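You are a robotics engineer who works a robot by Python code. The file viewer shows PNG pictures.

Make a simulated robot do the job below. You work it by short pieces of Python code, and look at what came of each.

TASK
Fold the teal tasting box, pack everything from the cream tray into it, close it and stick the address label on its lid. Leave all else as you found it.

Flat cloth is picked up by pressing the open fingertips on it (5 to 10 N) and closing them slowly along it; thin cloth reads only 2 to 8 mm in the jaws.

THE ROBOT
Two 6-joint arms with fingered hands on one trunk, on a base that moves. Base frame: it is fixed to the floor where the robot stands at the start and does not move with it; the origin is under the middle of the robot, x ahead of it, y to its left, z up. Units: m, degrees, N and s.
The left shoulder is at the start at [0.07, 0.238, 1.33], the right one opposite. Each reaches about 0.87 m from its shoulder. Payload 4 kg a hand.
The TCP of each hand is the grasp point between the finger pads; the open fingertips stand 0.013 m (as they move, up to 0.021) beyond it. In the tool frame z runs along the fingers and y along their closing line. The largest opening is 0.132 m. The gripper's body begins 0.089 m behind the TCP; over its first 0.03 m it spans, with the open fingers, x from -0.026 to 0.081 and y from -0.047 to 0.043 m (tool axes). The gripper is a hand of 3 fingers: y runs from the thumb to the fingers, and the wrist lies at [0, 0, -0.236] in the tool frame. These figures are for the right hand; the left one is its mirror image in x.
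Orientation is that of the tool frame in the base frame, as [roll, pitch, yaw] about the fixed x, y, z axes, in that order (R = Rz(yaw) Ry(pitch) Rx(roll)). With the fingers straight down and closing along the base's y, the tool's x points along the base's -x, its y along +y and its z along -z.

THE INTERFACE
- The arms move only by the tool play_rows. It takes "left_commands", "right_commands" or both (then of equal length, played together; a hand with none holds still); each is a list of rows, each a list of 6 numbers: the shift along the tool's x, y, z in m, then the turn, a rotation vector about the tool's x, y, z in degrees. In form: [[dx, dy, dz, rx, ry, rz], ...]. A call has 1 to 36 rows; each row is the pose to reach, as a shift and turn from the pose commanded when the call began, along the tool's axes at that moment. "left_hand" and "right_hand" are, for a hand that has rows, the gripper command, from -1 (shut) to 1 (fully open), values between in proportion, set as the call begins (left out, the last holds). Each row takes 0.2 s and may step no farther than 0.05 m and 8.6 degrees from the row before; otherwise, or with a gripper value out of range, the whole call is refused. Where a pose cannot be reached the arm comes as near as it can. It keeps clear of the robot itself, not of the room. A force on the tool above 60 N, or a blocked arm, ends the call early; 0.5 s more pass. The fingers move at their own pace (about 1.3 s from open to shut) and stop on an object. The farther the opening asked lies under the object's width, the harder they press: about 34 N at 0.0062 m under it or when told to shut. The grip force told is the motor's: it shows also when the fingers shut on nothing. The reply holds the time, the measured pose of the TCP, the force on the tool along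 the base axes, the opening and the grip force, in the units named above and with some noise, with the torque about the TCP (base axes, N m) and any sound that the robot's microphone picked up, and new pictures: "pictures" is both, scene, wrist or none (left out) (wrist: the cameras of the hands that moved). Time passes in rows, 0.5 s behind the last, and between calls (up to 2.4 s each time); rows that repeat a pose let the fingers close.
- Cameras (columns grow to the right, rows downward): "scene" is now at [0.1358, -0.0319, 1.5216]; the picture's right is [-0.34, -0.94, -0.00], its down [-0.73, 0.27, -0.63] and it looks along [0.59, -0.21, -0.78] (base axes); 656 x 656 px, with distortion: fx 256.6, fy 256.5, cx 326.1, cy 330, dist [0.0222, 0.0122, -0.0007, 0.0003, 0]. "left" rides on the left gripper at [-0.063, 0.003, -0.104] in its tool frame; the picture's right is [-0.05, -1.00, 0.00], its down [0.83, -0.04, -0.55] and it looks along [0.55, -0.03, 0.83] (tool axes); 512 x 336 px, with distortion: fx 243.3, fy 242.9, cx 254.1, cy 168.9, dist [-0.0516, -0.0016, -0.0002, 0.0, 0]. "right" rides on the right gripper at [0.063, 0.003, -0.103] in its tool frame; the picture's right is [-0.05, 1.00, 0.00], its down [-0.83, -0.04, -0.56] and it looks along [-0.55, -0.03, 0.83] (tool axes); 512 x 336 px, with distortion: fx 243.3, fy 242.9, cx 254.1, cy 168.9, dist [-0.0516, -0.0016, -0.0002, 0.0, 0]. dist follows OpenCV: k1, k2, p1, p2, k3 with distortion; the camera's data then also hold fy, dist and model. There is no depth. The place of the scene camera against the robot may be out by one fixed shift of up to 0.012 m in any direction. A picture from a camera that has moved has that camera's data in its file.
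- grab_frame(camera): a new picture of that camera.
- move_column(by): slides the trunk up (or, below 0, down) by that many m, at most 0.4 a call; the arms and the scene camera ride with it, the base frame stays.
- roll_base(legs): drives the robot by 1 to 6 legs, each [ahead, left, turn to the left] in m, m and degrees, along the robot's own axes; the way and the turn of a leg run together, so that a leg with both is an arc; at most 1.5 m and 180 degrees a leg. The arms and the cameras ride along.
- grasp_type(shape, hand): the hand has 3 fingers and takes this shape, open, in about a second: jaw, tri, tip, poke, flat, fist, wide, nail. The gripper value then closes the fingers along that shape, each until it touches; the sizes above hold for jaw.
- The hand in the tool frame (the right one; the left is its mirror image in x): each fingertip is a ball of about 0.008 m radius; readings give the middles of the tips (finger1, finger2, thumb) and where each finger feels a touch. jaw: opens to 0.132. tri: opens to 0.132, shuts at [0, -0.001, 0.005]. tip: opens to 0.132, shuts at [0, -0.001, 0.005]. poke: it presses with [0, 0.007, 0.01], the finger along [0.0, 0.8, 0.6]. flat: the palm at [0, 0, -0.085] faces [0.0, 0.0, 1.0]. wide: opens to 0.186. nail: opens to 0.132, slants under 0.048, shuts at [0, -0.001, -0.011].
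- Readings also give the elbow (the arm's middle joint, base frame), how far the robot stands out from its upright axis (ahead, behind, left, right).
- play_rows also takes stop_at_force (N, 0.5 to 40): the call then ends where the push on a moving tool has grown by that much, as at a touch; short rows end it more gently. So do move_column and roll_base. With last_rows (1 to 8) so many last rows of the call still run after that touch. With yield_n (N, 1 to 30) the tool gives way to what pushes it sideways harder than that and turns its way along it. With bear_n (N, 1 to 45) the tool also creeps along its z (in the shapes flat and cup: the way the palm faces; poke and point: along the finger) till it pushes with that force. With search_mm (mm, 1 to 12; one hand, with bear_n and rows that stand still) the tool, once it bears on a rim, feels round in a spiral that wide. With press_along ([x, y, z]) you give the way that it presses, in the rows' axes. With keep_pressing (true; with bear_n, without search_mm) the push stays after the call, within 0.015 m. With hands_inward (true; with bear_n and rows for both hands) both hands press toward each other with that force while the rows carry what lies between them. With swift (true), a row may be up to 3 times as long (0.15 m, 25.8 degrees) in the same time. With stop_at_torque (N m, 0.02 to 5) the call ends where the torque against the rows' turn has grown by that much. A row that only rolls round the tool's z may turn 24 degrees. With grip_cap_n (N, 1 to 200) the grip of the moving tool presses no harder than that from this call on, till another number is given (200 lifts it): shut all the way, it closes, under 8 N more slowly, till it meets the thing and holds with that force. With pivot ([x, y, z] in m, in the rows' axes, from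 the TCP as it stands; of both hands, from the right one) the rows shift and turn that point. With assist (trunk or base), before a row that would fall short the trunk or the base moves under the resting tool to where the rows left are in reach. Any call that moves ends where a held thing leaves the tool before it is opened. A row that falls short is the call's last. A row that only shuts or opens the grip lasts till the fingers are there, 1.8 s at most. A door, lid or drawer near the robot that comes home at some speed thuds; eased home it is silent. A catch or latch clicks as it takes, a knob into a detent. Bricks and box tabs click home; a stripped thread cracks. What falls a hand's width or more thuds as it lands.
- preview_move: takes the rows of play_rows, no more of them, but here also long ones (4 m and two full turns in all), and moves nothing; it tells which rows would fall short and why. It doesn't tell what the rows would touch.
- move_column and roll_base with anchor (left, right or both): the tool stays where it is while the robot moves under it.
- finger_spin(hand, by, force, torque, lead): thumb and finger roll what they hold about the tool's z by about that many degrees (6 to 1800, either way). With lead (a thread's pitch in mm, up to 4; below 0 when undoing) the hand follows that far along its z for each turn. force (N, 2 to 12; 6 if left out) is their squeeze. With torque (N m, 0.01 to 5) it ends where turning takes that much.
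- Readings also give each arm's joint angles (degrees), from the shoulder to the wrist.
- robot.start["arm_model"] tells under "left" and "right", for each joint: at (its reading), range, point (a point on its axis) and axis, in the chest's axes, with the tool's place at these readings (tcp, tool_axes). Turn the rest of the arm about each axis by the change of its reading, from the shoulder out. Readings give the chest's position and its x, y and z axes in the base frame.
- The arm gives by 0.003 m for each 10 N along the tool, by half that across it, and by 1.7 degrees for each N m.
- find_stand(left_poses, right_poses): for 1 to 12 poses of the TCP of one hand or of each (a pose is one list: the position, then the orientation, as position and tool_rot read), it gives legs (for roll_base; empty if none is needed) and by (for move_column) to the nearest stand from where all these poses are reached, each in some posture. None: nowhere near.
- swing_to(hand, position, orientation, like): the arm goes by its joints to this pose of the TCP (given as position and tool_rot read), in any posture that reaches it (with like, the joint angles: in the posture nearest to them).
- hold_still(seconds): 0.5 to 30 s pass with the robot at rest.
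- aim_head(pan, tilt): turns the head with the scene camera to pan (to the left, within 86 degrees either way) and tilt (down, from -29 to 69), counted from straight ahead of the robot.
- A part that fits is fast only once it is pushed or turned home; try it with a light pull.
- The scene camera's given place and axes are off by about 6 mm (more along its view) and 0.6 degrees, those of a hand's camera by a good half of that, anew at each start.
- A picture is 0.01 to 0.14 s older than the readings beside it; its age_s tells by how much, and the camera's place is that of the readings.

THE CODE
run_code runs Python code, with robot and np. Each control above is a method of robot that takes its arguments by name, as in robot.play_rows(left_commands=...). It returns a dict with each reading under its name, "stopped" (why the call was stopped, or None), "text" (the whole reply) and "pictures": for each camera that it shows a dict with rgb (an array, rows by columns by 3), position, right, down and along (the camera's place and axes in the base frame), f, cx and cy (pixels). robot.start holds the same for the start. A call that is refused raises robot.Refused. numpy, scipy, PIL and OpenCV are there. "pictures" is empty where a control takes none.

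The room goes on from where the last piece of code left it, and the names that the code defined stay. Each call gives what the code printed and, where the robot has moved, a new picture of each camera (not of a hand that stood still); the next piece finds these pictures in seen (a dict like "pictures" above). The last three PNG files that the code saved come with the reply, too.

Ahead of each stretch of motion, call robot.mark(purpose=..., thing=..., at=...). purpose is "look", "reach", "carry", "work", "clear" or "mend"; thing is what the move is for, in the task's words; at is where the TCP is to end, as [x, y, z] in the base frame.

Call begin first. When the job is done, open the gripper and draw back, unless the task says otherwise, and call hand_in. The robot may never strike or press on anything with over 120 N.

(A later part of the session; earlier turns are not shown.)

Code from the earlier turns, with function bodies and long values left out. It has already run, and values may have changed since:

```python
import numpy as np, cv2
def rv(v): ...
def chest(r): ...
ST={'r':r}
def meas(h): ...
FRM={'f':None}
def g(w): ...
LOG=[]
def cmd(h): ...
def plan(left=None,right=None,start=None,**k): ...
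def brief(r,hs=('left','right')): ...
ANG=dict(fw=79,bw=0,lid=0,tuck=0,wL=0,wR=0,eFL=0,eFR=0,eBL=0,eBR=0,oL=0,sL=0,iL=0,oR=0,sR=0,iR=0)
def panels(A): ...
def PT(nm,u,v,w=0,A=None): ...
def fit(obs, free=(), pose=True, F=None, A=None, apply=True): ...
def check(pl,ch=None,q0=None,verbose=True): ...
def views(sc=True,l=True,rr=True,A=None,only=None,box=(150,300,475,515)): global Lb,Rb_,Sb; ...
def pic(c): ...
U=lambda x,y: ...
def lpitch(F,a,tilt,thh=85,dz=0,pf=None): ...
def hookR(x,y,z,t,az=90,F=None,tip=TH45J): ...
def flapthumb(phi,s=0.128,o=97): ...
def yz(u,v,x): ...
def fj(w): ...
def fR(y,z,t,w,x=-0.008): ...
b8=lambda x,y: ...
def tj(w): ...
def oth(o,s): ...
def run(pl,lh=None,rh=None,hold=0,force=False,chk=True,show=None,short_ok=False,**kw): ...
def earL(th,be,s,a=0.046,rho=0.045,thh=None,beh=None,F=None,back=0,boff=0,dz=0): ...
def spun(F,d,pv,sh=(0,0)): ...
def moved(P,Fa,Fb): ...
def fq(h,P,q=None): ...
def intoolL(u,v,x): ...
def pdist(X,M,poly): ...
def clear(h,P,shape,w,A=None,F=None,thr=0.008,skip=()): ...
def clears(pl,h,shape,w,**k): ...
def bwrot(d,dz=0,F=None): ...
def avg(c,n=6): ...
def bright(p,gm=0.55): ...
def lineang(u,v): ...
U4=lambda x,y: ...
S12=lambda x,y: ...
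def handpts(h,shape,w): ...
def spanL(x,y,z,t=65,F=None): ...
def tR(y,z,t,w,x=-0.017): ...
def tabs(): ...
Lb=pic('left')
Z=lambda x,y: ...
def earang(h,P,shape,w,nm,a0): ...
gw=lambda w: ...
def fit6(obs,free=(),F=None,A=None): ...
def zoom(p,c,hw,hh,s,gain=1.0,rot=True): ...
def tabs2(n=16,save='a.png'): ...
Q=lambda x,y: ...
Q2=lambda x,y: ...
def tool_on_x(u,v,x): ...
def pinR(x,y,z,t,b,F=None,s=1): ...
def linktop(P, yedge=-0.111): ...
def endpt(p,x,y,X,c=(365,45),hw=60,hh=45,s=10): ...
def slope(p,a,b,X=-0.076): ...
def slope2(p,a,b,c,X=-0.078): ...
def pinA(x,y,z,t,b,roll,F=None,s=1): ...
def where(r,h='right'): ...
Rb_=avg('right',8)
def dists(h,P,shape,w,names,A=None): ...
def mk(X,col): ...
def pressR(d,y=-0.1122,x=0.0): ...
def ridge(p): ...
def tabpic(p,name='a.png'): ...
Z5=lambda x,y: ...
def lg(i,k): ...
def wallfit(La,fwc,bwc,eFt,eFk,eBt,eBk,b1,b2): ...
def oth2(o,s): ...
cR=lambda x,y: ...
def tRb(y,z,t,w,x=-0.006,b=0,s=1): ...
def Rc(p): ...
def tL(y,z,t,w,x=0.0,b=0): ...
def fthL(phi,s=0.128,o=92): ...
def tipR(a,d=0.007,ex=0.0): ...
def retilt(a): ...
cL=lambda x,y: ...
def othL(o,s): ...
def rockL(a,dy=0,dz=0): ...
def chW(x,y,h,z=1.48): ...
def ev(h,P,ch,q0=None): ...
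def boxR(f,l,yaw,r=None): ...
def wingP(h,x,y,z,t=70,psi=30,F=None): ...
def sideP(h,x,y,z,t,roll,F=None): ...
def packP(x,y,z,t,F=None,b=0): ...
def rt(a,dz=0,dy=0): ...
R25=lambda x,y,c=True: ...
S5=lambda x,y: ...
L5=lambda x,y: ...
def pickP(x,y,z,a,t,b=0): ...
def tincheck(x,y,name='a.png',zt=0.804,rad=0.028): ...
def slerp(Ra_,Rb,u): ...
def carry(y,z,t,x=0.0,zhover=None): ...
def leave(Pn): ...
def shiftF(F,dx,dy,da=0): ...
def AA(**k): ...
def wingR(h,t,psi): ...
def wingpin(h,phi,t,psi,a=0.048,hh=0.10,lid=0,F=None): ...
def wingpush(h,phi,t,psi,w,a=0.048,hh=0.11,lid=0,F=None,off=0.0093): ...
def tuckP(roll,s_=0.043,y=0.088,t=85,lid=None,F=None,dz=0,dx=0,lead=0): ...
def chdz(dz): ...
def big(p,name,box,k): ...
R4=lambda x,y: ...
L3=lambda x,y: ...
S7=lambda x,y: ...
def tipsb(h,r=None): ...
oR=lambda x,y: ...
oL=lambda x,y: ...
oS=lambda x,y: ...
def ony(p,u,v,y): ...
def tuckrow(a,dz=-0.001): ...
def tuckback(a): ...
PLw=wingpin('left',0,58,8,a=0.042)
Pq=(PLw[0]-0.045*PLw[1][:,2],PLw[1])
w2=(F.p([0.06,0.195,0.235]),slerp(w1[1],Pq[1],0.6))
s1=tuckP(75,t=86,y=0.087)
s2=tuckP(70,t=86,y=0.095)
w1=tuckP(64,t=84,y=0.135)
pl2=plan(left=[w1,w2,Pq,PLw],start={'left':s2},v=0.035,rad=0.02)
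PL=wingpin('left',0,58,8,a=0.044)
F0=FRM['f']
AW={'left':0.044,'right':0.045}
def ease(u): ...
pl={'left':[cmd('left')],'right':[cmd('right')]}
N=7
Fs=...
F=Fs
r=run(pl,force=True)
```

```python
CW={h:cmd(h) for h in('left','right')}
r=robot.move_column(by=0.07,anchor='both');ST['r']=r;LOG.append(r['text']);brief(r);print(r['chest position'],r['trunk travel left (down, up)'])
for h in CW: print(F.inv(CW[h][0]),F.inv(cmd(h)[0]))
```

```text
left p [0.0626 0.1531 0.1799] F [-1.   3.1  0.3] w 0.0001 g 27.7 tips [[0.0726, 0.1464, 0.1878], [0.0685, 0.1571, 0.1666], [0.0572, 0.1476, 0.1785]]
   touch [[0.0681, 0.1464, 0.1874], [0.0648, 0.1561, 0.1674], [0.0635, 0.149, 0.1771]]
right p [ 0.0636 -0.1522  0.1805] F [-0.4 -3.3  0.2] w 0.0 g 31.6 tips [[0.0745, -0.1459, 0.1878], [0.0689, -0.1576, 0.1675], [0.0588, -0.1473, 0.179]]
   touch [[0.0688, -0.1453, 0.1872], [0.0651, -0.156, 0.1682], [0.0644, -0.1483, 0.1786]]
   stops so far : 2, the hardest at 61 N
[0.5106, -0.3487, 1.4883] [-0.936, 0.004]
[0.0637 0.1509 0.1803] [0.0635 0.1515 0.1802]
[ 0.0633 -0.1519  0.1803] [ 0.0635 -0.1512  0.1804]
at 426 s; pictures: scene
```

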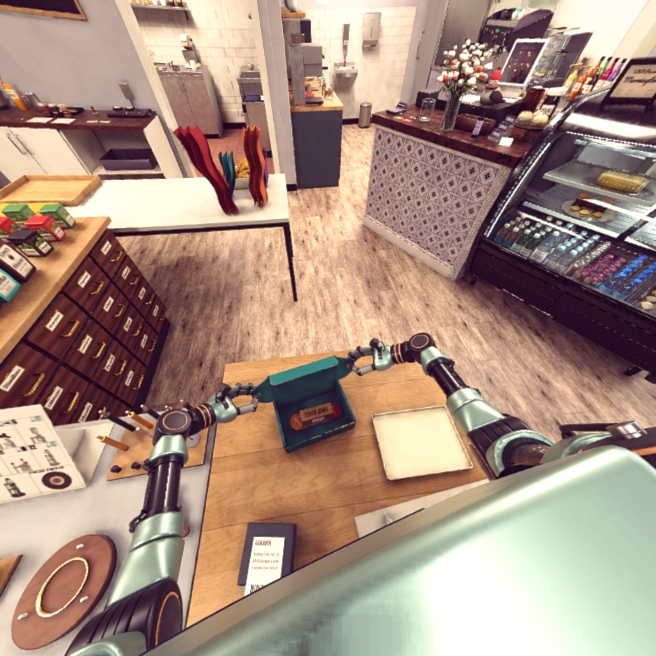

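```python
pl={'left':[],'right':[]}
for ph,ps in((28,28.5),(35,29),(42,29.5),(49,30),(53,30)):
    for h in pl: pl[h].append(wingpin(h,ph,58,ps,a=AW[h]))
check(pl)
r=run(pl,grip_cap_n=8,force=True)
print(np.array(r['left_ft_torque'])@F.R,np.array(r['right_ft_torque'])@F.R)
views(A=AA(wL=50,wR=50),only=('lid','tuck','wL','wR','fw','oL','oR'))
```

```text
left 5 rows ikerr 0.000 card 0.309 rods 0.143 q [  2.  -2.   0.  78.  56. -59.   8.] j2margin 7 j4min 74 |j5|max 59 |j6| 59-60 |j7|max 8
right 5 rows ikerr 0.000 card 0.079 rods 0.471 q [  4.  21.   0.  70.  83. -63.  -1.] j2margin 31 j4min 63 |j5|max 84 |j6| 63-66 |j7|max 5
left p [0.046  0.1407 0.1808] F [-0.3  7.4 -0.4] w 0.0001 g 8.8 tips [[0.0595, 0.1361, 0.1884], [0.0504, 0.1455, 0.1675], [0.0407, 0.1342, 0.1783]]
   touch [[0.0542, 0.1318, 0.1875], [0.0452, 0.1409, 0.1676], [0.0456, 0.1381, 0.1789]]
right p [ 0.0449 -0.1409  0.1817] F [-0.4 -7.8 -0.1] w 0.0 g 8.2 tips [[0.0598, -0.1364, 0.1878], [0.0477, -0.1464, 0.1693], [0.039, -0.1322, 0.179]]
   touch [[0.0562, -0.1315, 0.1888], [0.0442, -0.1412, 0.1703], [0.0433, -0.138, 0.1792]]
   stops so far : 2, the hardest at 61 N
[-0.03    0.0014  0.06  ] [ 0.0086 -0.0304 -0.15  ]
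at 428 s; pictures: scene, right, left, a.png, b.png, c.png
```

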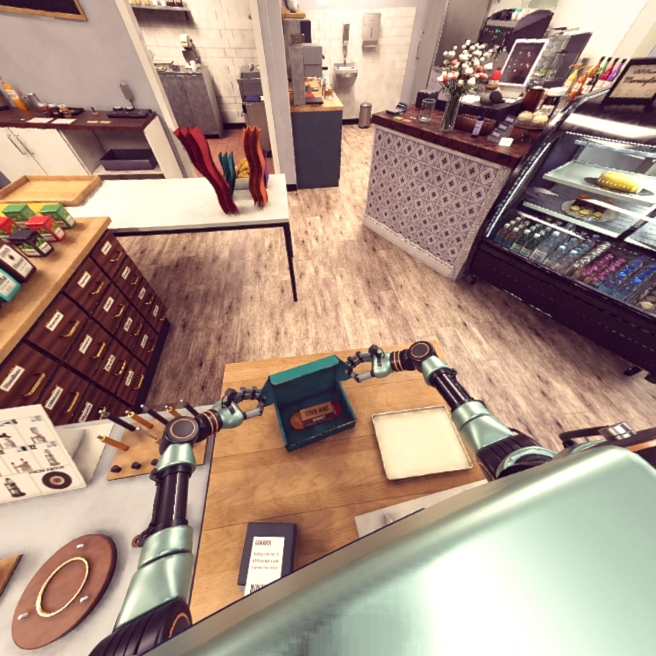

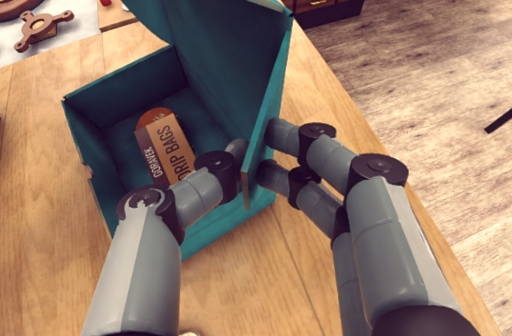

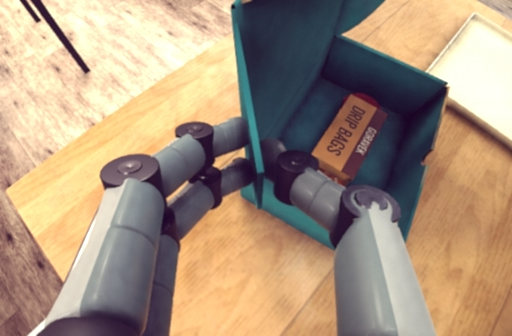

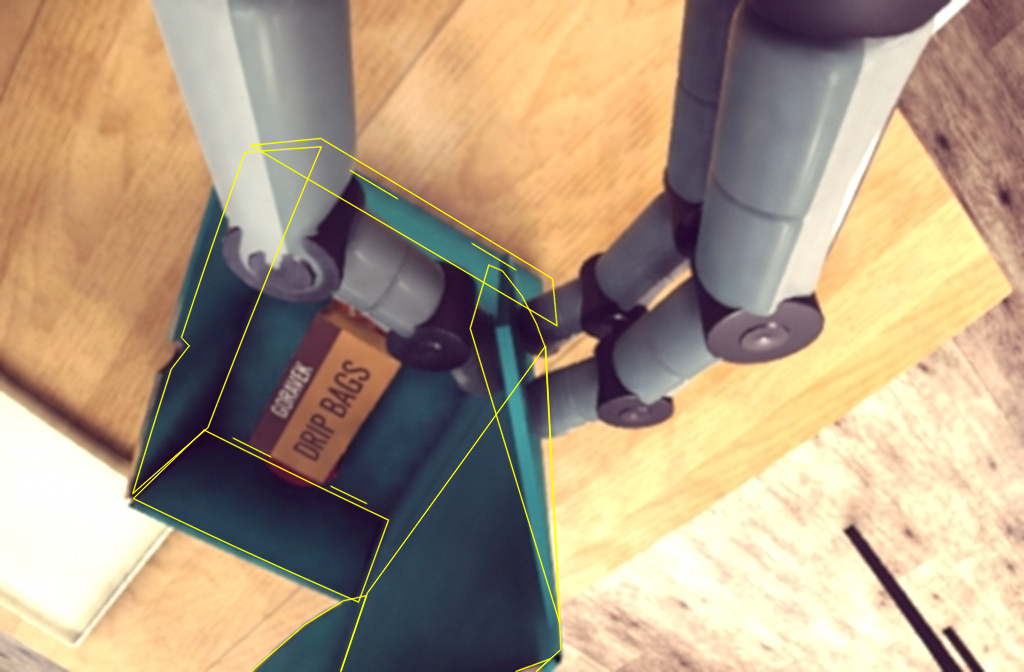

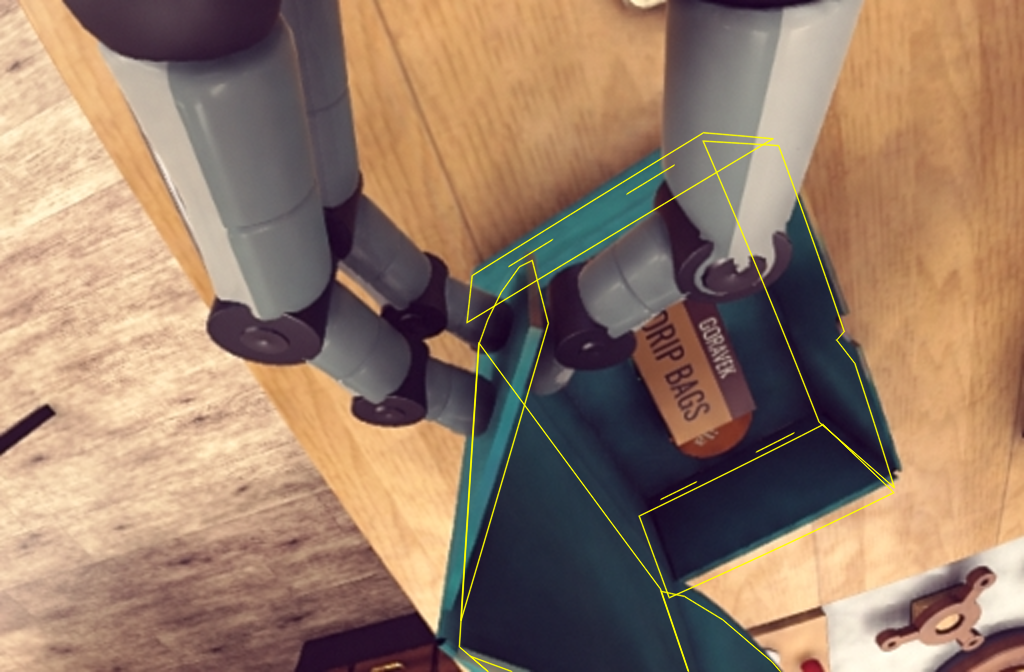

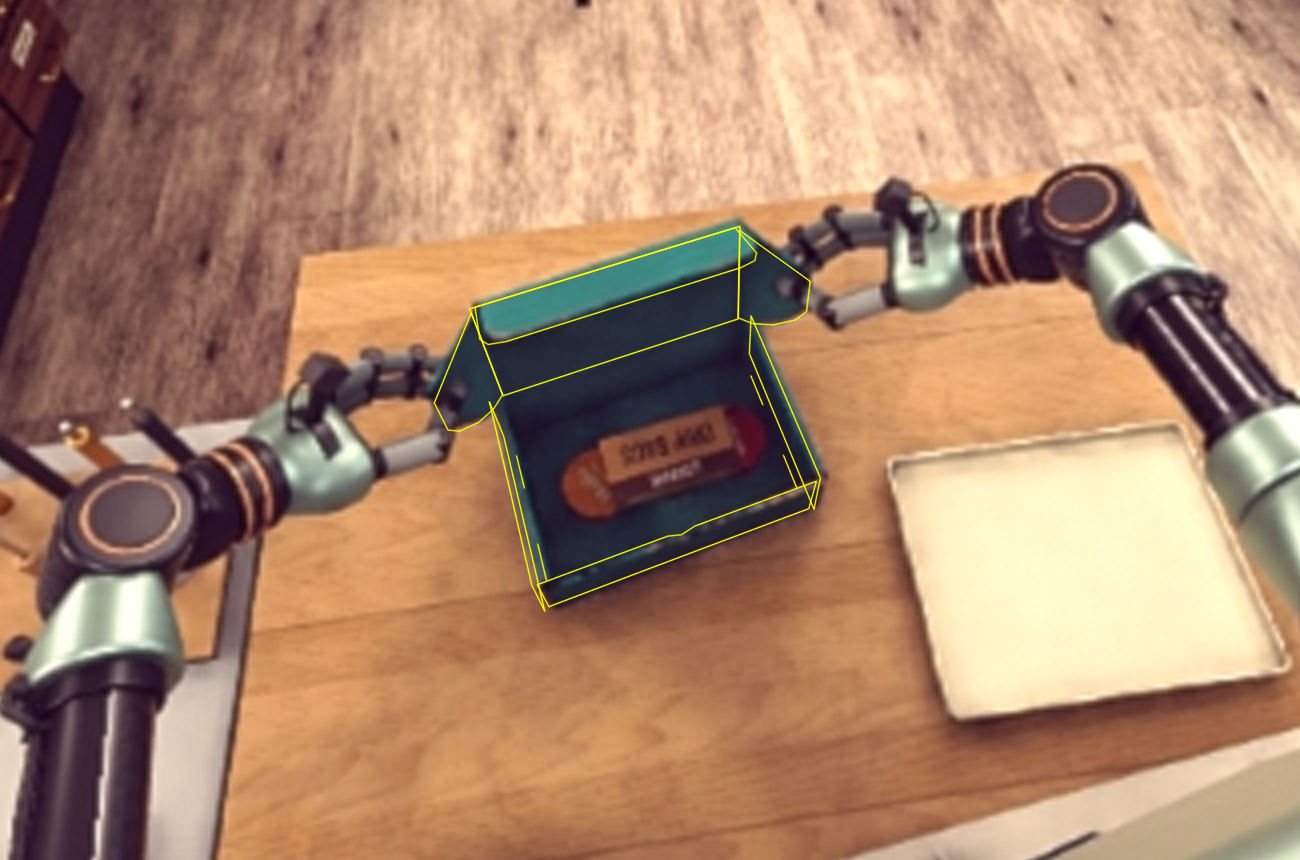

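```python
cR2=lambda x,y:(U(x,y)[0]-4.5,U(x,y)[1]+1.5)
cL2=lambda x,y:(U(x,y)[0]+2.5,U(x,y)[1]+2.0)
ANG.update(wL=42,wR=50)
obs=[(Lb,cL2(181,357),'fw',(.064,0)),(Lb,cL2(127,498),'fw',(.074,.115)),(Lb,cL2(502,322),'wL',(.0625,-.118)),(Lb,cL2(560,655),'lid',(.146,.107)),(Lb,cL2(503,256),'wL',(.0625,-.07)),
     (Rb_,cR2(836,327),'fw',(.064,0)),(Rb_,cR2(898,470),'fw',(.074,-.115)),(Rb_,cR2(535,330),'wR',(.0625,.118)),(Rb_,cR2(445,637),'wR',(0,.142)),(Rb_,cR2(532,262),'wR',(.0625,.07))]
Fn=fit(obs,free=('wL','wR','lid'),apply=False)
```

```text
shift [-0.0077 -0.0028] dyaw 1.2 {'wL': np.float64(40.2), 'wR': np.float64(51.8), 'lid': np.float64(-1.2)} res px [3.9 0.8 2.9 6.7 2.2 1.5 4.1 3.4 6.6 2.3] W [ 0.5111 -0.0064] 12.9
at 428 s; pictures: none, as the robot has not moved
```

```python
pl={'left':[],'right':[]}
for ph,ps,t in((57,33,59),(63,38,60),(69,42,61),(72,43,62)):
    for h in pl: pl[h].append(wingpin(h,ph,t,ps-(0 if h=='left' else (ps-30)*0.15),a=AW[h]))
check(pl)
r=run(pl,force=True)
print(np.array(r['left_ft_torque'])@F.R,np.array(r['right_ft_torque'])@F.R)
views(A=AA(wL=66,wR=66),only=('lid','tuck','wL','wR','fw','oL','oR'))
```

```text
left 4 rows ikerr 0.000 card 0.275 rods 0.169 q [ -6.  -8.   0.  83.  55. -46.  10.] j2margin 2 j4min 79 |j5|max 56 |j6| 46-56 |j7|max 11
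right 4 rows ikerr 0.000 card 0.058 rods 0.459 q [ -4.  19.   0.  78.  86. -50.   2.] j2margin 28 j4min 72 |j5|max 86 |j6| 50-60 |j7|max 3
left p [0.0384 0.1274 0.1807] F [-0.1  7.1 -0.6] w 0.0001 g 8.8 tips [[0.0534, 0.1262, 0.1886], [0.0417, 0.1315, 0.1679], [0.0344, 0.1181, 0.178]]
   touch [[0.053, 0.1212, 0.188], [0.0397, 0.1264, 0.1683], [0.0373, 0.124, 0.1789]]
right p [ 0.0381 -0.1269  0.1794] F [-0.9 -6.5 -0.9] w 0.0 g 7.6 tips [[0.0537, -0.1265, 0.1871], [0.0405, -0.1321, 0.1668], [0.0341, -0.1171, 0.177]]
   touch [[0.0531, -0.1201, 0.1859], [0.041, -0.1256, 0.1668], [0.0367, -0.1239, 0.1778]]
   stops so far : 2, the hardest at 61 N
[-0.0476  0.0523  0.18  ] [ 0.0418  0.0381 -0.12  ]
at 429 s; pictures: scene, right, left, a.png, b.png, c.png
```

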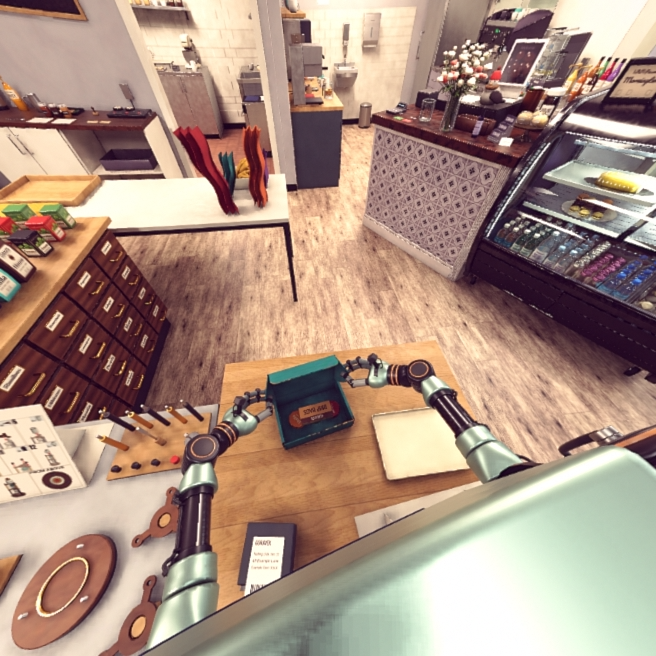

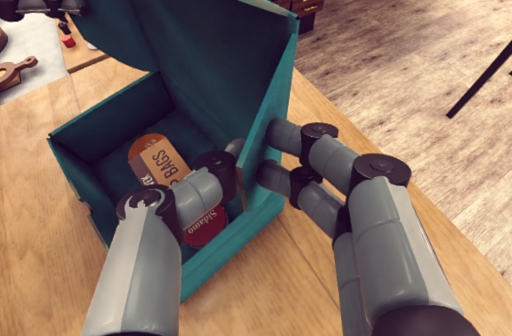

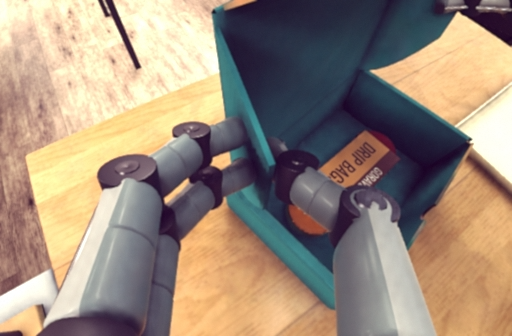

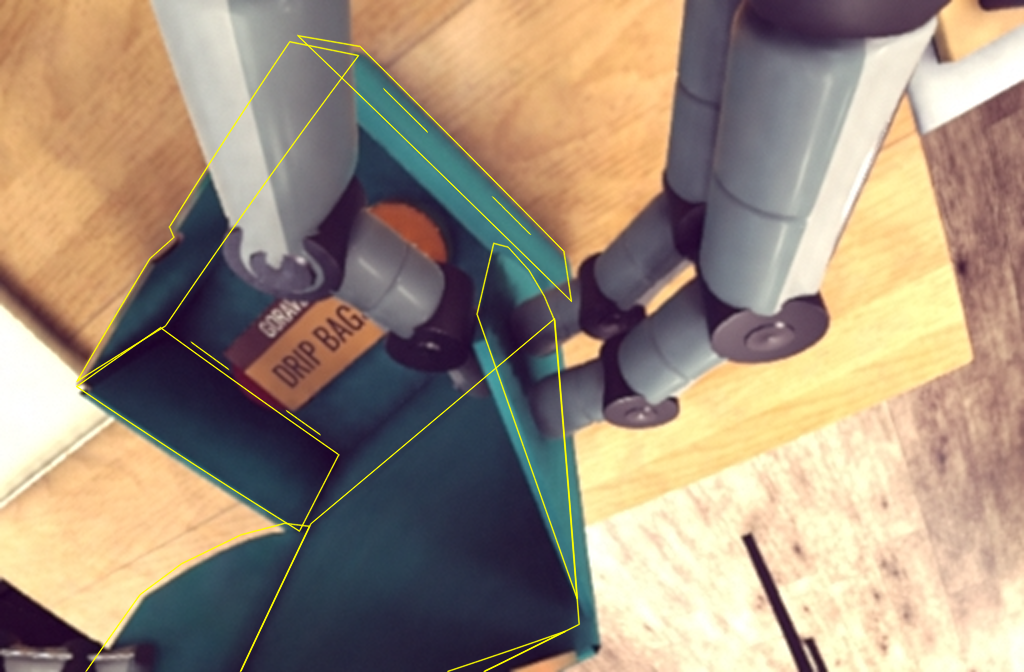

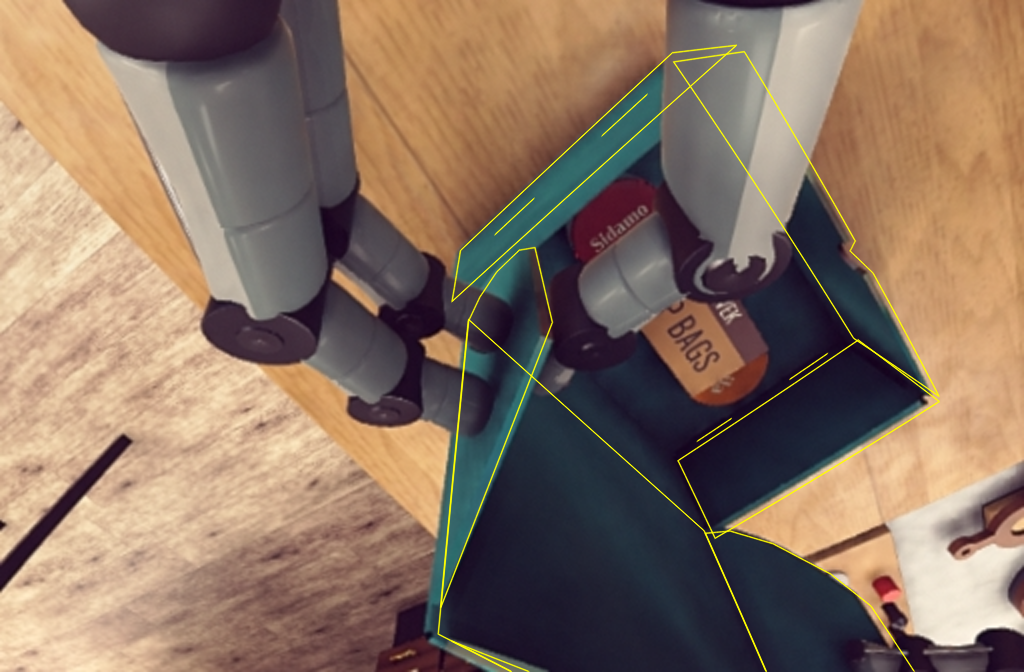

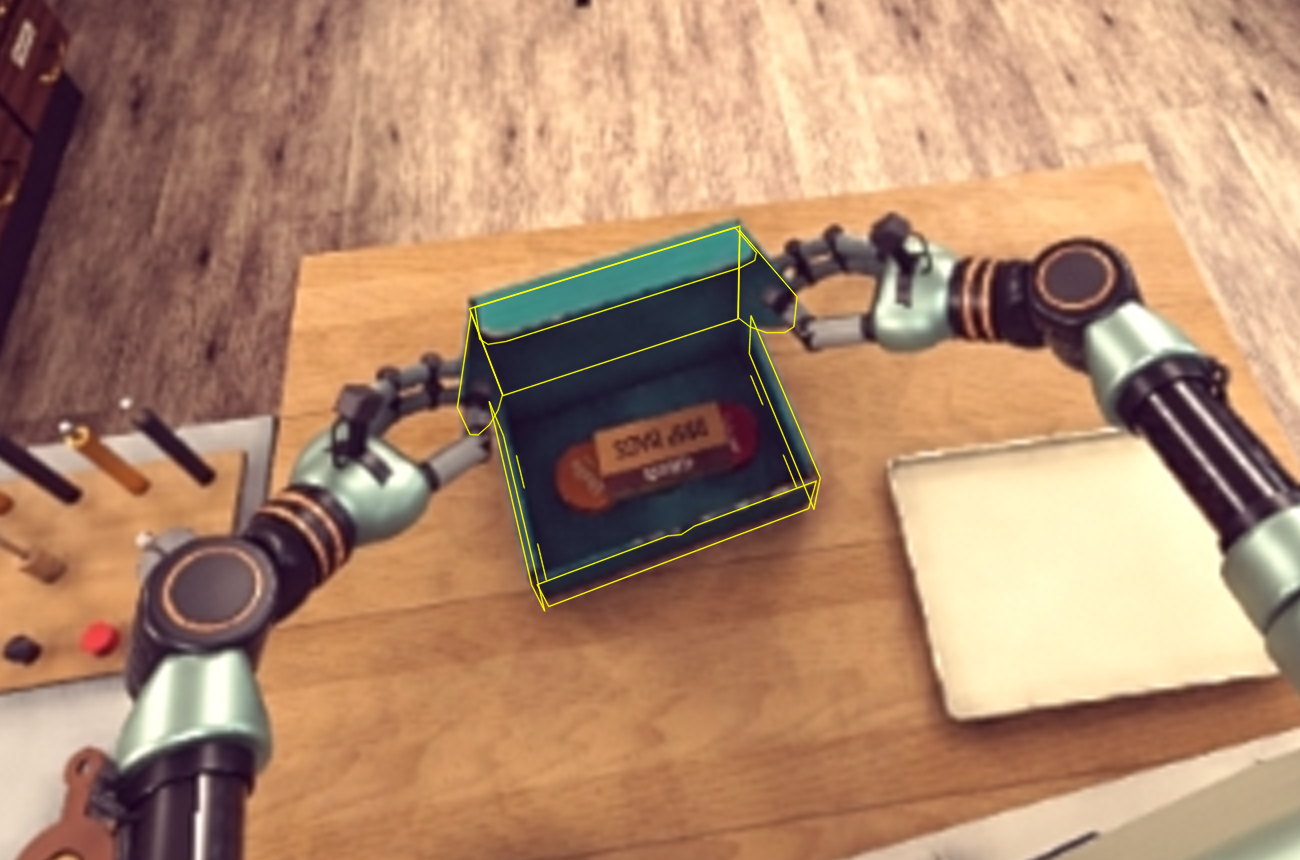

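```python
FRM['f']=shiftF(FRM['f'],0.001,0.0,0.3);F=FRM['f'];ANG.update(lid=0.5,wL=68,wR=68)
for h in('left','right'):
    t=tipsb(h);n='wL' if h=='left' else 'wR'
    M=np.linalg.inv(panels(ANG)[n][0]);print(h,[np.round((M@np.r_[F.inv(x),1])[:3],4) for x in t],F.inv(cmd(h)[0]),F.inv(meas(h)[0]))
def wp_(h,ph,ps,w,a,lid=0.5,t=62,hh=0.111,off=0.004): return wingpush(h,ph,t,ps,w,a=a,hh=hh,lid=lid,off=off)
for ph,ps,w,a in((70,42,0.002,0.034),(72,42,0.012,0.034),(80,40,0.012,0.033),(84,39,0.026,0.032),(97,36,0.026,0.030)):
    for h in('left',):
        P=wp_(h,ph,ps,w,a);Pn_=wp_(h,ph,ps,w,a,off=0.0093);H,N_=handpts(h,'jaw',w);th=np.array([n.startswith('th') for n in N_])
        X=np.array([F.inv(Pn_[0]+Pn_[1]@v) for v in H[:,:3]]);d=pdist(X,*panels(AA(wL=ph))['wL'])-H[:,3]
        print(ph,ps,w,F.inv(P[0]),'thumb-wing %.4f'%d[th].min(),clear(h,Pn_,'jaw',w,A=AA(wL=ph,wR=ph),skip=('wL',),thr=0.015))
for lid in(0.5,15,30,45,52,56):
    for h in('left','right'):
        n='wL' if h=='left' else 'wR';Pn_=wp_(h,96,34,0.026,0.030,lid=lid,off=0.0093);H,N_=handpts(h,'jaw',0.026);th=np.array([n_.startswith('th') for n_ in N_])
        A=AA(wL=96,wR=96,lid=lid);X=np.array([F.inv(Pn_[0]+Pn_[1]@v) for v in H[:,:3]]);d=pdist(X,*panels(A)[n])-H[:,3]
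        q,e,cd,j2=ev(h,wp_(h,96,34,0.026,0.030,lid=lid),chest(ST['r']),ST['r'][h+'_joint angles'])
        print(lid,h,F.inv(Pn_[0]),'thumb-wing %.4f'%d[th].min(),clear(h,Pn_,'jaw',0.026,A=A,skip=(n,),thr=0.015),'e%.3f card %.3f j2 %.1f'%(e,cd,j2))
```

```text
left [array([ 0.0349, -0.1107, -0.0063]), array([ 0.0471, -0.0896, -0.0071]), array([ 0.0493, -0.0994,  0.0081])] [0.0384 0.1236 0.181 ] [0.0381 0.1272 0.1807]
right [array([ 0.0362,  0.1092, -0.0068]), array([ 0.0499,  0.0884, -0.0071]), array([0.0504, 0.0984, 0.0093])] [ 0.0363 -0.1244  0.181 ] [ 0.0365 -0.1271  0.1794]
70 42 0.002 [0.0391 0.1238 0.1807] thumb-wing -0.0061 
72 42 0.012 [0.0349 0.1194 0.1807] thumb-wing 0.0015 
80 40 0.012 [0.0341 0.1154 0.1807] thumb-wing -0.0033 
84 39 0.026 [0.0291 0.1089 0.1807] thumb-wing 0.0068 
97 36 0.026 [0.03   0.1031 0.1807] thumb-wing -0.0005 
0.5 left [0.0293 0.1097 0.1807] thumb-wing -0.0009  e0.000 card 0.278 j2 2.1
0.5 right [ 0.0293 -0.1097  0.1807] thumb-wing -0.0009  e0.000 card 0.060 j2 27.3
15 left [0.0021 0.1097 0.1704] thumb-wing 0.0004  e0.000 card 0.274 j2 1.9
15 right [ 0.0021 -0.1097  0.1704] thumb-wing 0.0004  e0.000 card 0.053 j2 27.9
30 left [-0.0224  0.1097  0.1529] thumb-wing -0.0001  e0.000 card 0.271 j2 1.9
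30 right [-0.0224 -0.1097  0.1529] thumb-wing -0.0001  e0.000 card 0.043 j2 27.7
45 left [-0.0415  0.1097  0.1297] thumb-wing 0.0040  e0.000 card 0.270 j2 2.2
45 right [-0.0415 -0.1097  0.1297] thumb-wing 0.0040  e0.000 card 0.033 j2 27.0
52 left [-0.0482  0.1097  0.1173] thumb-wing 0.0069 tuck-th1 13 e0.000 card 0.269 j2 2.5
52 right [-0.0482 -0.1097  0.1173] thumb-wing 0.0069 tuck-th1 13 e0.000 card 0.028 j2 26.4
56 left [-0.0514  0.1097  0.1099] thumb-wing 0.0084 tuck-th1 9, oL-f10t 11, sL-f10t 11, iL-f10t 13 e0.000 card 0.269 j2 2.6
56 right [-0.0514 -0.1097  0.1099] thumb-wing 0.0084 tuck-th1 9, oR-f20t 11, sR-f20t 11, iR-f20t 12 e0.000 card 0.026 j2 26.1
at 429 s; pictures: none, as the robot has not moved
```

```python
def wp_(h,ph,ps,w,a,lid=0.5,t=62,hh=0.111,off=0.004,pitch=0):
    F=FRM['f'];s=1 if h=='left' else -1;n='wL' if s>0 else 'wR'
    X=PT(n,a,-s*hh,-off,AA(lid=lid,**{n:ph}));R0=wingR(h,t,ps);up=np.sign(R0[2,0]);R=rv([0,-pitch,0])@R0
    return F.p(X-R@np.array([up*0.012,w/2+0.008,0.005])),F.R@R
def rep(h,ph,ps,w,a,lid,pitch,t=62):
    n='wL' if h=='left' else 'wR';Pn_=wp_(h,ph,ps,w,a,lid=lid,off=0.008,pitch=pitch,t=t);H,N_=handpts(h,'jaw',w);th=np.array([n_.startswith('th') for n_ in N_])
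    A=AA(wL=ph,wR=ph,lid=lid);X=np.array([F.inv(Pn_[0]+Pn_[1]@v) for v in H[:,:3]]);d=pdist(X,*panels(A)[n])-H[:,3]
    q,e,cd,j2=ev(h,wp_(h,ph,ps,w,a,lid=lid,pitch=pitch,t=t),chest(ST['r']),ST['r'][h+'_joint angles'])
    print(h[0],ph,ps,w,'lid',lid,'pitch',pitch,F.inv(Pn_[0]),'thumb-wing %.4f'%d[th].min(),clear(h,Pn_,'jaw',w,A=A,skip=(n,),thr=0.015),'e%.3f card %.3f j2 %.1f'%(e,cd,j2))
rep('left',80,40,0.016,0.034,0.5,0);rep('left',80,40,0.02,0.034,0.5,0)
for w in(0.034,0.038):
    for lid,pitch in((0.5,0),(25,0),(25,5),(45,0),(45,8),(54,0),(54,10),(58,0),(58,8)):
        rep('right',96,36,w,0.031,lid,pitch)
```

```text
l 80 40 0.016 lid 0.5 pitch 0 [0.0323 0.1182 0.1807] thumb-wing 0.0021  e0.000 card 0.272 j2 1.3
l 80 40 0.02 lid 0.5 pitch 0 [0.0308 0.1169 0.1807] thumb-wing 0.0055  e0.000 card 0.271 j2 1.1
r 96 36 0.034 lid 0.5 pitch 0 [ 0.0253 -0.1052  0.1807] thumb-wing 0.0091  e0.000 card 0.056 j2 26.8
r 96 36 0.034 lid 25 pitch 0 [-0.0186 -0.1052  0.1591] thumb-wing 0.0098  e0.000 card 0.043 j2 27.3
r 96 36 0.034 lid 25 pitch 5 [-0.0178 -0.1052  0.1569] thumb-wing 0.0101  e0.000 card 0.037 j2 26.7
r 96 36 0.034 lid 45 pitch 0 [-0.0452 -0.1052  0.1291] thumb-wing 0.0128  e0.000 card 0.028 j2 26.3
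r 96 36 0.034 lid 45 pitch 8 [-0.0438 -0.1052  0.1256] thumb-wing 0.0106  e0.000 card 0.018 j2 25.4
r 96 36 0.034 lid 54 pitch 0 [-0.0535 -0.1052  0.113 ] thumb-wing 0.0162 tuck-th1 9, oR-f20t 14, sR-f20t 14, iR-f20t 14 e0.000 card 0.021 j2 25.6
r 96 36 0.034 lid 54 pitch 10 [-0.0517 -0.1052  0.1086] thumb-wing 0.0124 oR-f20t 13, sR-f20t 13, iR-f20t 13 e0.000 card 0.010 j2 24.5
r 96 36 0.034 lid 58 pitch 0 [-0.0563 -0.1052  0.1055] thumb-wing 0.0177 eFR-f20t 10, tuck-th1 4, oR-f20t 7, sR-f20t 7, iR-f20t 7 e0.000 card 0.019 j2 25.2
r 96 36 0.034 lid 58 pitch 8 [-0.0549 -0.1052  0.1019] thumb-wing 0.0146 fw-th0t 12, eFR-f20t 10, tuck-th1 14, oR-f20t 6, sR-f20t 6, iR-f20t 7 e0.000 card 0.010 j2 24.4
r 96 36 0.038 lid 0.5 pitch 0 [ 0.0237 -0.104   0.1807] thumb-wing 0.0130  e0.000 card 0.055 j2 26.7
r 96 36 0.038 lid 25 pitch 0 [-0.0203 -0.104   0.1591] thumb-wing 0.0136  e0.000 card 0.042 j2 27.2
r 96 36 0.038 lid 25 pitch 5 [-0.0194 -0.104   0.1567] thumb-wing 0.0140  e0.000 card 0.037 j2 26.6
r 96 36 0.038 lid 45 pitch 0 [-0.0469 -0.104   0.1291] thumb-wing 0.0166  e0.000 card 0.027 j2 26.2
r 96 36 0.038 lid 45 pitch 8 [-0.0454 -0.104   0.1253] thumb-wing 0.0145  e0.000 card 0.017 j2 25.3
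r 96 36 0.038 lid 54 pitch 0 [-0.0551 -0.104   0.113 ] thumb-wing 0.0200 tuck-th1 10, oR-f20t 14, sR-f20t 14, iR-f20t 14 e0.000 card 0.020 j2 25.5
r 96 36 0.038 lid 54 pitch 10 [-0.0533 -0.104   0.1083] thumb-wing 0.0163 oR-f20t 13, sR-f20t 13, iR-f20t 13 e0.000 card 0.009 j2 24.3
r 96 36 0.038 lid 58 pitch 0 [-0.0579 -0.104   0.1055] thumb-wing 0.0215 eFR-f20t 10, tuck-th1 5, oR-f20t 7, sR-f20t 7, iR-f20t 7 e0.000 card 0.018 j2 25.2
r 96 36 0.038 lid 58 pitch 8 [-0.0565 -0.104   0.1017] thumb-wing 0.0184 fw-th0t 11, eFR-f20t 10, tuck-th1 15, oR-f20t 6, sR-f20t 6, iR-f20t 7 e0.000 card 0.009 j2 24.3
at 429 s; pictures: none, as the robot has not moved
```

```python
AU={'left':0.035,'right':0.036}
pl={h:[wp_(h,ph,ps-(0 if h=='left' else 1.5),0.017,AU[h]-da) for ph,ps,da in((70,42,0),(75,41,0.0007),(80,39.5,0.0016))] for h in AU}
r=run(pl,lh=g(0.017),rh=g(0.017),force=True)
tc=[r.get(h+'_touch') for h in AU]
views(A=AA(wL=80,wR=80),only=('lid','tuck','wL','wR','fw','oL','oR'))
```

```text
left p [0.0326 0.117  0.1825] F [-0.1  2.9 -1.1] w 0.0213 g 0.0 tips [[0.0559, 0.1232, 0.1911], [0.0438, 0.1283, 0.17], [0.0208, 0.1029, 0.1805]]
   touch [[0.0596, 0.1155, 0.1894], None, None]
right p [ 0.0307 -0.1159  0.1813] F [-0.1 -2.7 -1.9] w 0.0203 g 0.1 tips [[0.0539, -0.1223, 0.1891], [0.0424, -0.1267, 0.1685], [0.019, -0.1021, 0.1801]]
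   touch [[0.0561, -0.1147, 0.1895], None, None]
   stops so far : 2, the hardest at 61 N
at 430 s; pictures: scene, right, left, a.png, b.png, c.png
```

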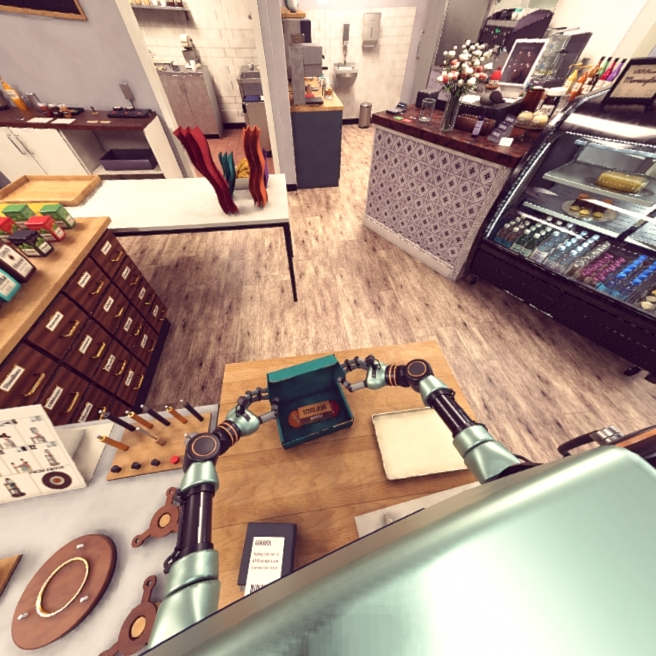

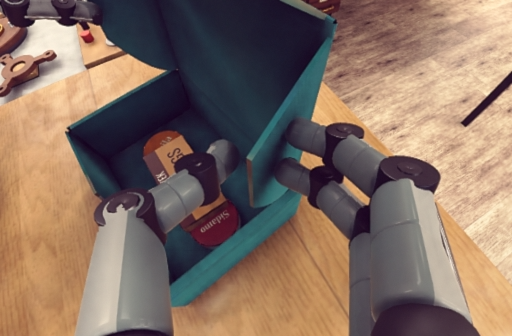

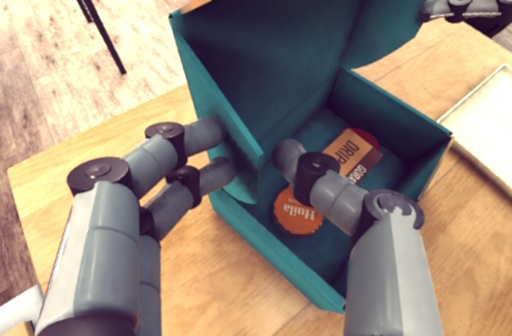

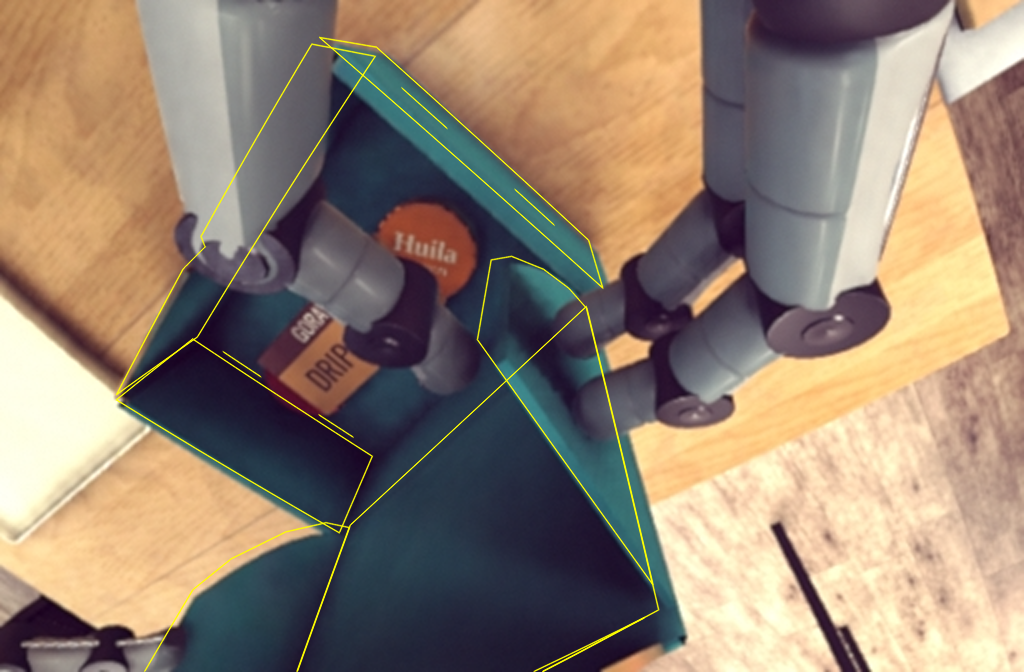

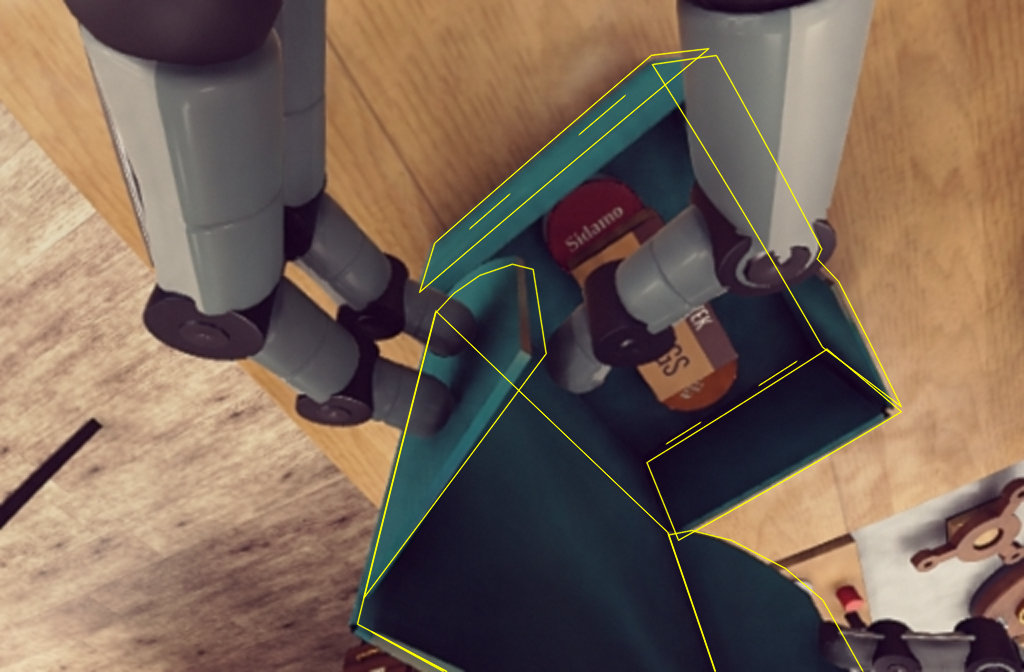

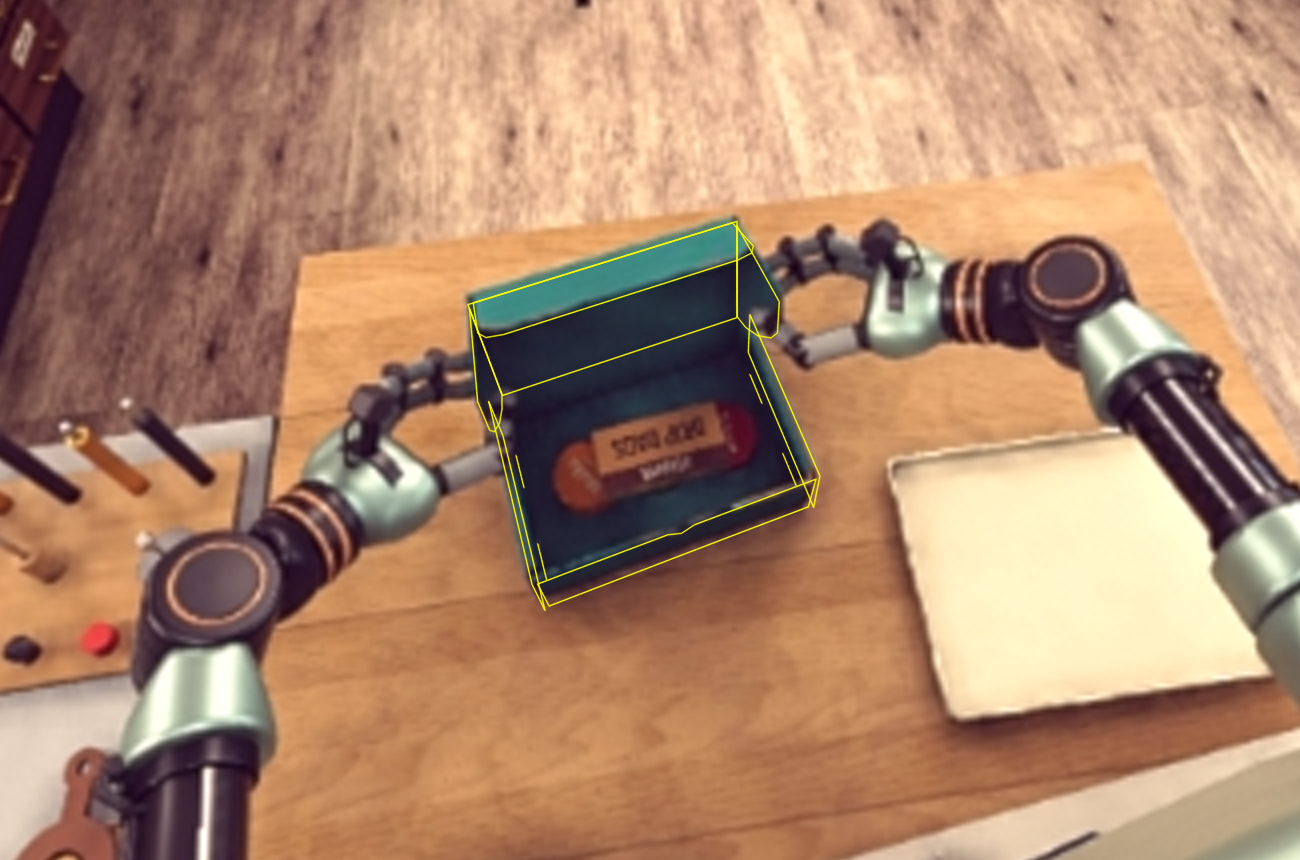

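```python
def upper(h,P,w):
    R=P[1];up=np.sign(R[2,0]);return P[0]+R@np.array([up*0.012,w/2+0.008,0.005])
FRM['f']=shiftF(FRM['f'],0.002,0.001,0);F=FRM['f'];ANG.update(lid=-0.5)
DEF={}
for h in AU:
    DEF[h]=F.inv(upper(h,cmd(h),0.017))-F.inv(tipsb(h)[0]);n='wL' if h=='left' else 'wR'
    M=np.linalg.inv(panels(AA(**{n:75}))[n][0]);print(h,DEF[h].round(4),np.round((M@np.r_[F.inv(tipsb(h)[0]),1])[:3],4),ST['r'][h+'_fingertips'])
def wq(h,ph,ps,w,a,lid=-0.5,hh=0.112,k=1.0,extra=(0,0,0)):
    P=wp_(h,ph,ps,w,a,lid=lid,hh=hh,off=0.0085);s=1 if h=='left' else -1
    return P[0]+FRM['f'].R@(k*DEF[h]+np.array(extra)*[1,s,1]),P[1]
pl={h:[wq(h,ph,ps,0.032,a0-da,extra=(0,-e,0)) for ph,ps,da,e in((77,38,0,0),(83,36.5,0.001,0.0005),(89,35,0.002,0.001),(94,34,0.003,0.0015),(96,33.5,0.0033,0.002))] for h,a0 in(('left',0.031),('right',0.032))}
for h in pl: print([F.inv(p).round(4).tolist() for p,_ in [cmd(h)]+pl[h]])
check(pl)
```

```text
left [-0.005  -0.0065 -0.0021] [ 0.0341 -0.1127 -0.0066] [[-0.0124, 0.0219, 0.005], [0.0117, 0.0159, 0.0046], [0.0003, -0.0181, 0.0037]]
right [-0.0039  0.0054 -0.    ] [ 0.0363  0.1105 -0.0072] [[0.0114, 0.022, 0.0047], [-0.0118, 0.0159, 0.005], [0.0004, -0.0178, 0.0036]]
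[[0.0298, 0.113, 0.1807], [0.0268, 0.1089, 0.1799], [0.0261, 0.1059, 0.1799], [0.0259, 0.103, 0.1799], [0.0261, 0.1004, 0.1799], [0.0261, 0.0992, 0.1799]]
[[0.0288, -0.1157, 0.1808], [0.0268, -0.1102, 0.182], [0.0262, -0.1071, 0.1821], [0.0259, -0.1041, 0.1821], [0.0262, -0.1015, 0.182], [0.0262, -0.1002, 0.182]]
left 5 rows ikerr 0.000 card 0.273 rods 0.200 q [ -3.  -8.   0.  80.  57. -53.   5.] j2margin 1 j4min 80 |j5|max 57 |j6| 49-53 |j7|max 7
right 5 rows ikerr 0.000 card 0.057 rods 0.436 q [ -2.  17.   0.  76.  84. -58.  -1.] j2margin 27 j4min 76 |j5|max 85 |j6| 53-58 |j7|max 1
at 430 s; pictures: none, as the robot has not moved
```

```python
pl={h:[wq(h,ph,ps,0.032,a0-da,hh=hh,extra=(0,-e,0)) for ph,ps,da,e in((79,38,0,0),(85,36.5,0.001,0.0005),(91,35,0.002,0.001),(95,34,0.0028,0.0015),(97,33.5,0.003,0.002))] for h,a0,hh in(('left',0.034,0.1127),('right',0.036,0.1105))}
r=run(pl,lh=g(0.032),rh=g(0.032),force=True)
for h in AU:
    n='wL' if h=='left' else 'wR'
    M=np.linalg.inv(panels(AA(**{n:92}))[n][0]);print(h,[np.round((M@np.r_[F.inv(x),1])[:3],4) for x in tipsb(h)],ST['r'][h+'_fingertips'])
views(A=AA(wL=94,wR=94),only=('lid','tuck','wL','wR','fw','oL','oR'))
```

```text
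left p [0.0235 0.1022 0.1827] F [-0.6  3.1  0.2] w 0.0327 g 0.0 tips [[0.05, 0.1081, 0.1905], [0.0424, 0.1169, 0.1694], [0.0051, 0.0844, 0.18]]
   touch [[0.0549, 0.1002, 0.1899], None, None]
right p [ 0.0223 -0.1015  0.1818] F [-0.6 -4.5 -0.3] w 0.0318 g 0.1 tips [[0.0483, -0.1079, 0.1899], [0.0416, -0.1163, 0.1688], [0.0039, -0.0845, 0.18]]
   touch [[0.0539, -0.0996, 0.1889], None, None]
   stops so far : 2, the hardest at 61 N
left [array([ 0.0351, -0.1119, -0.0023]), array([ 0.0412, -0.0904, -0.0113]), array([ 0.0802, -0.0991,  0.0198])] [[-0.0115, 0.0252, 0.0052], [0.0125, 0.0238, 0.0051], [0.0002, -0.0253, 0.005]]
right [array([ 0.0367,  0.1112, -0.0022]), array([ 0.0421,  0.0898, -0.0108]), array([0.0813, 0.099 , 0.0197])] [[0.0117, 0.025, 0.0045], [-0.012, 0.0243, 0.0049], [0.0, -0.0248, 0.0041]]
at 432 s; pictures: scene, right, left, a.png, b.png, c.png
```

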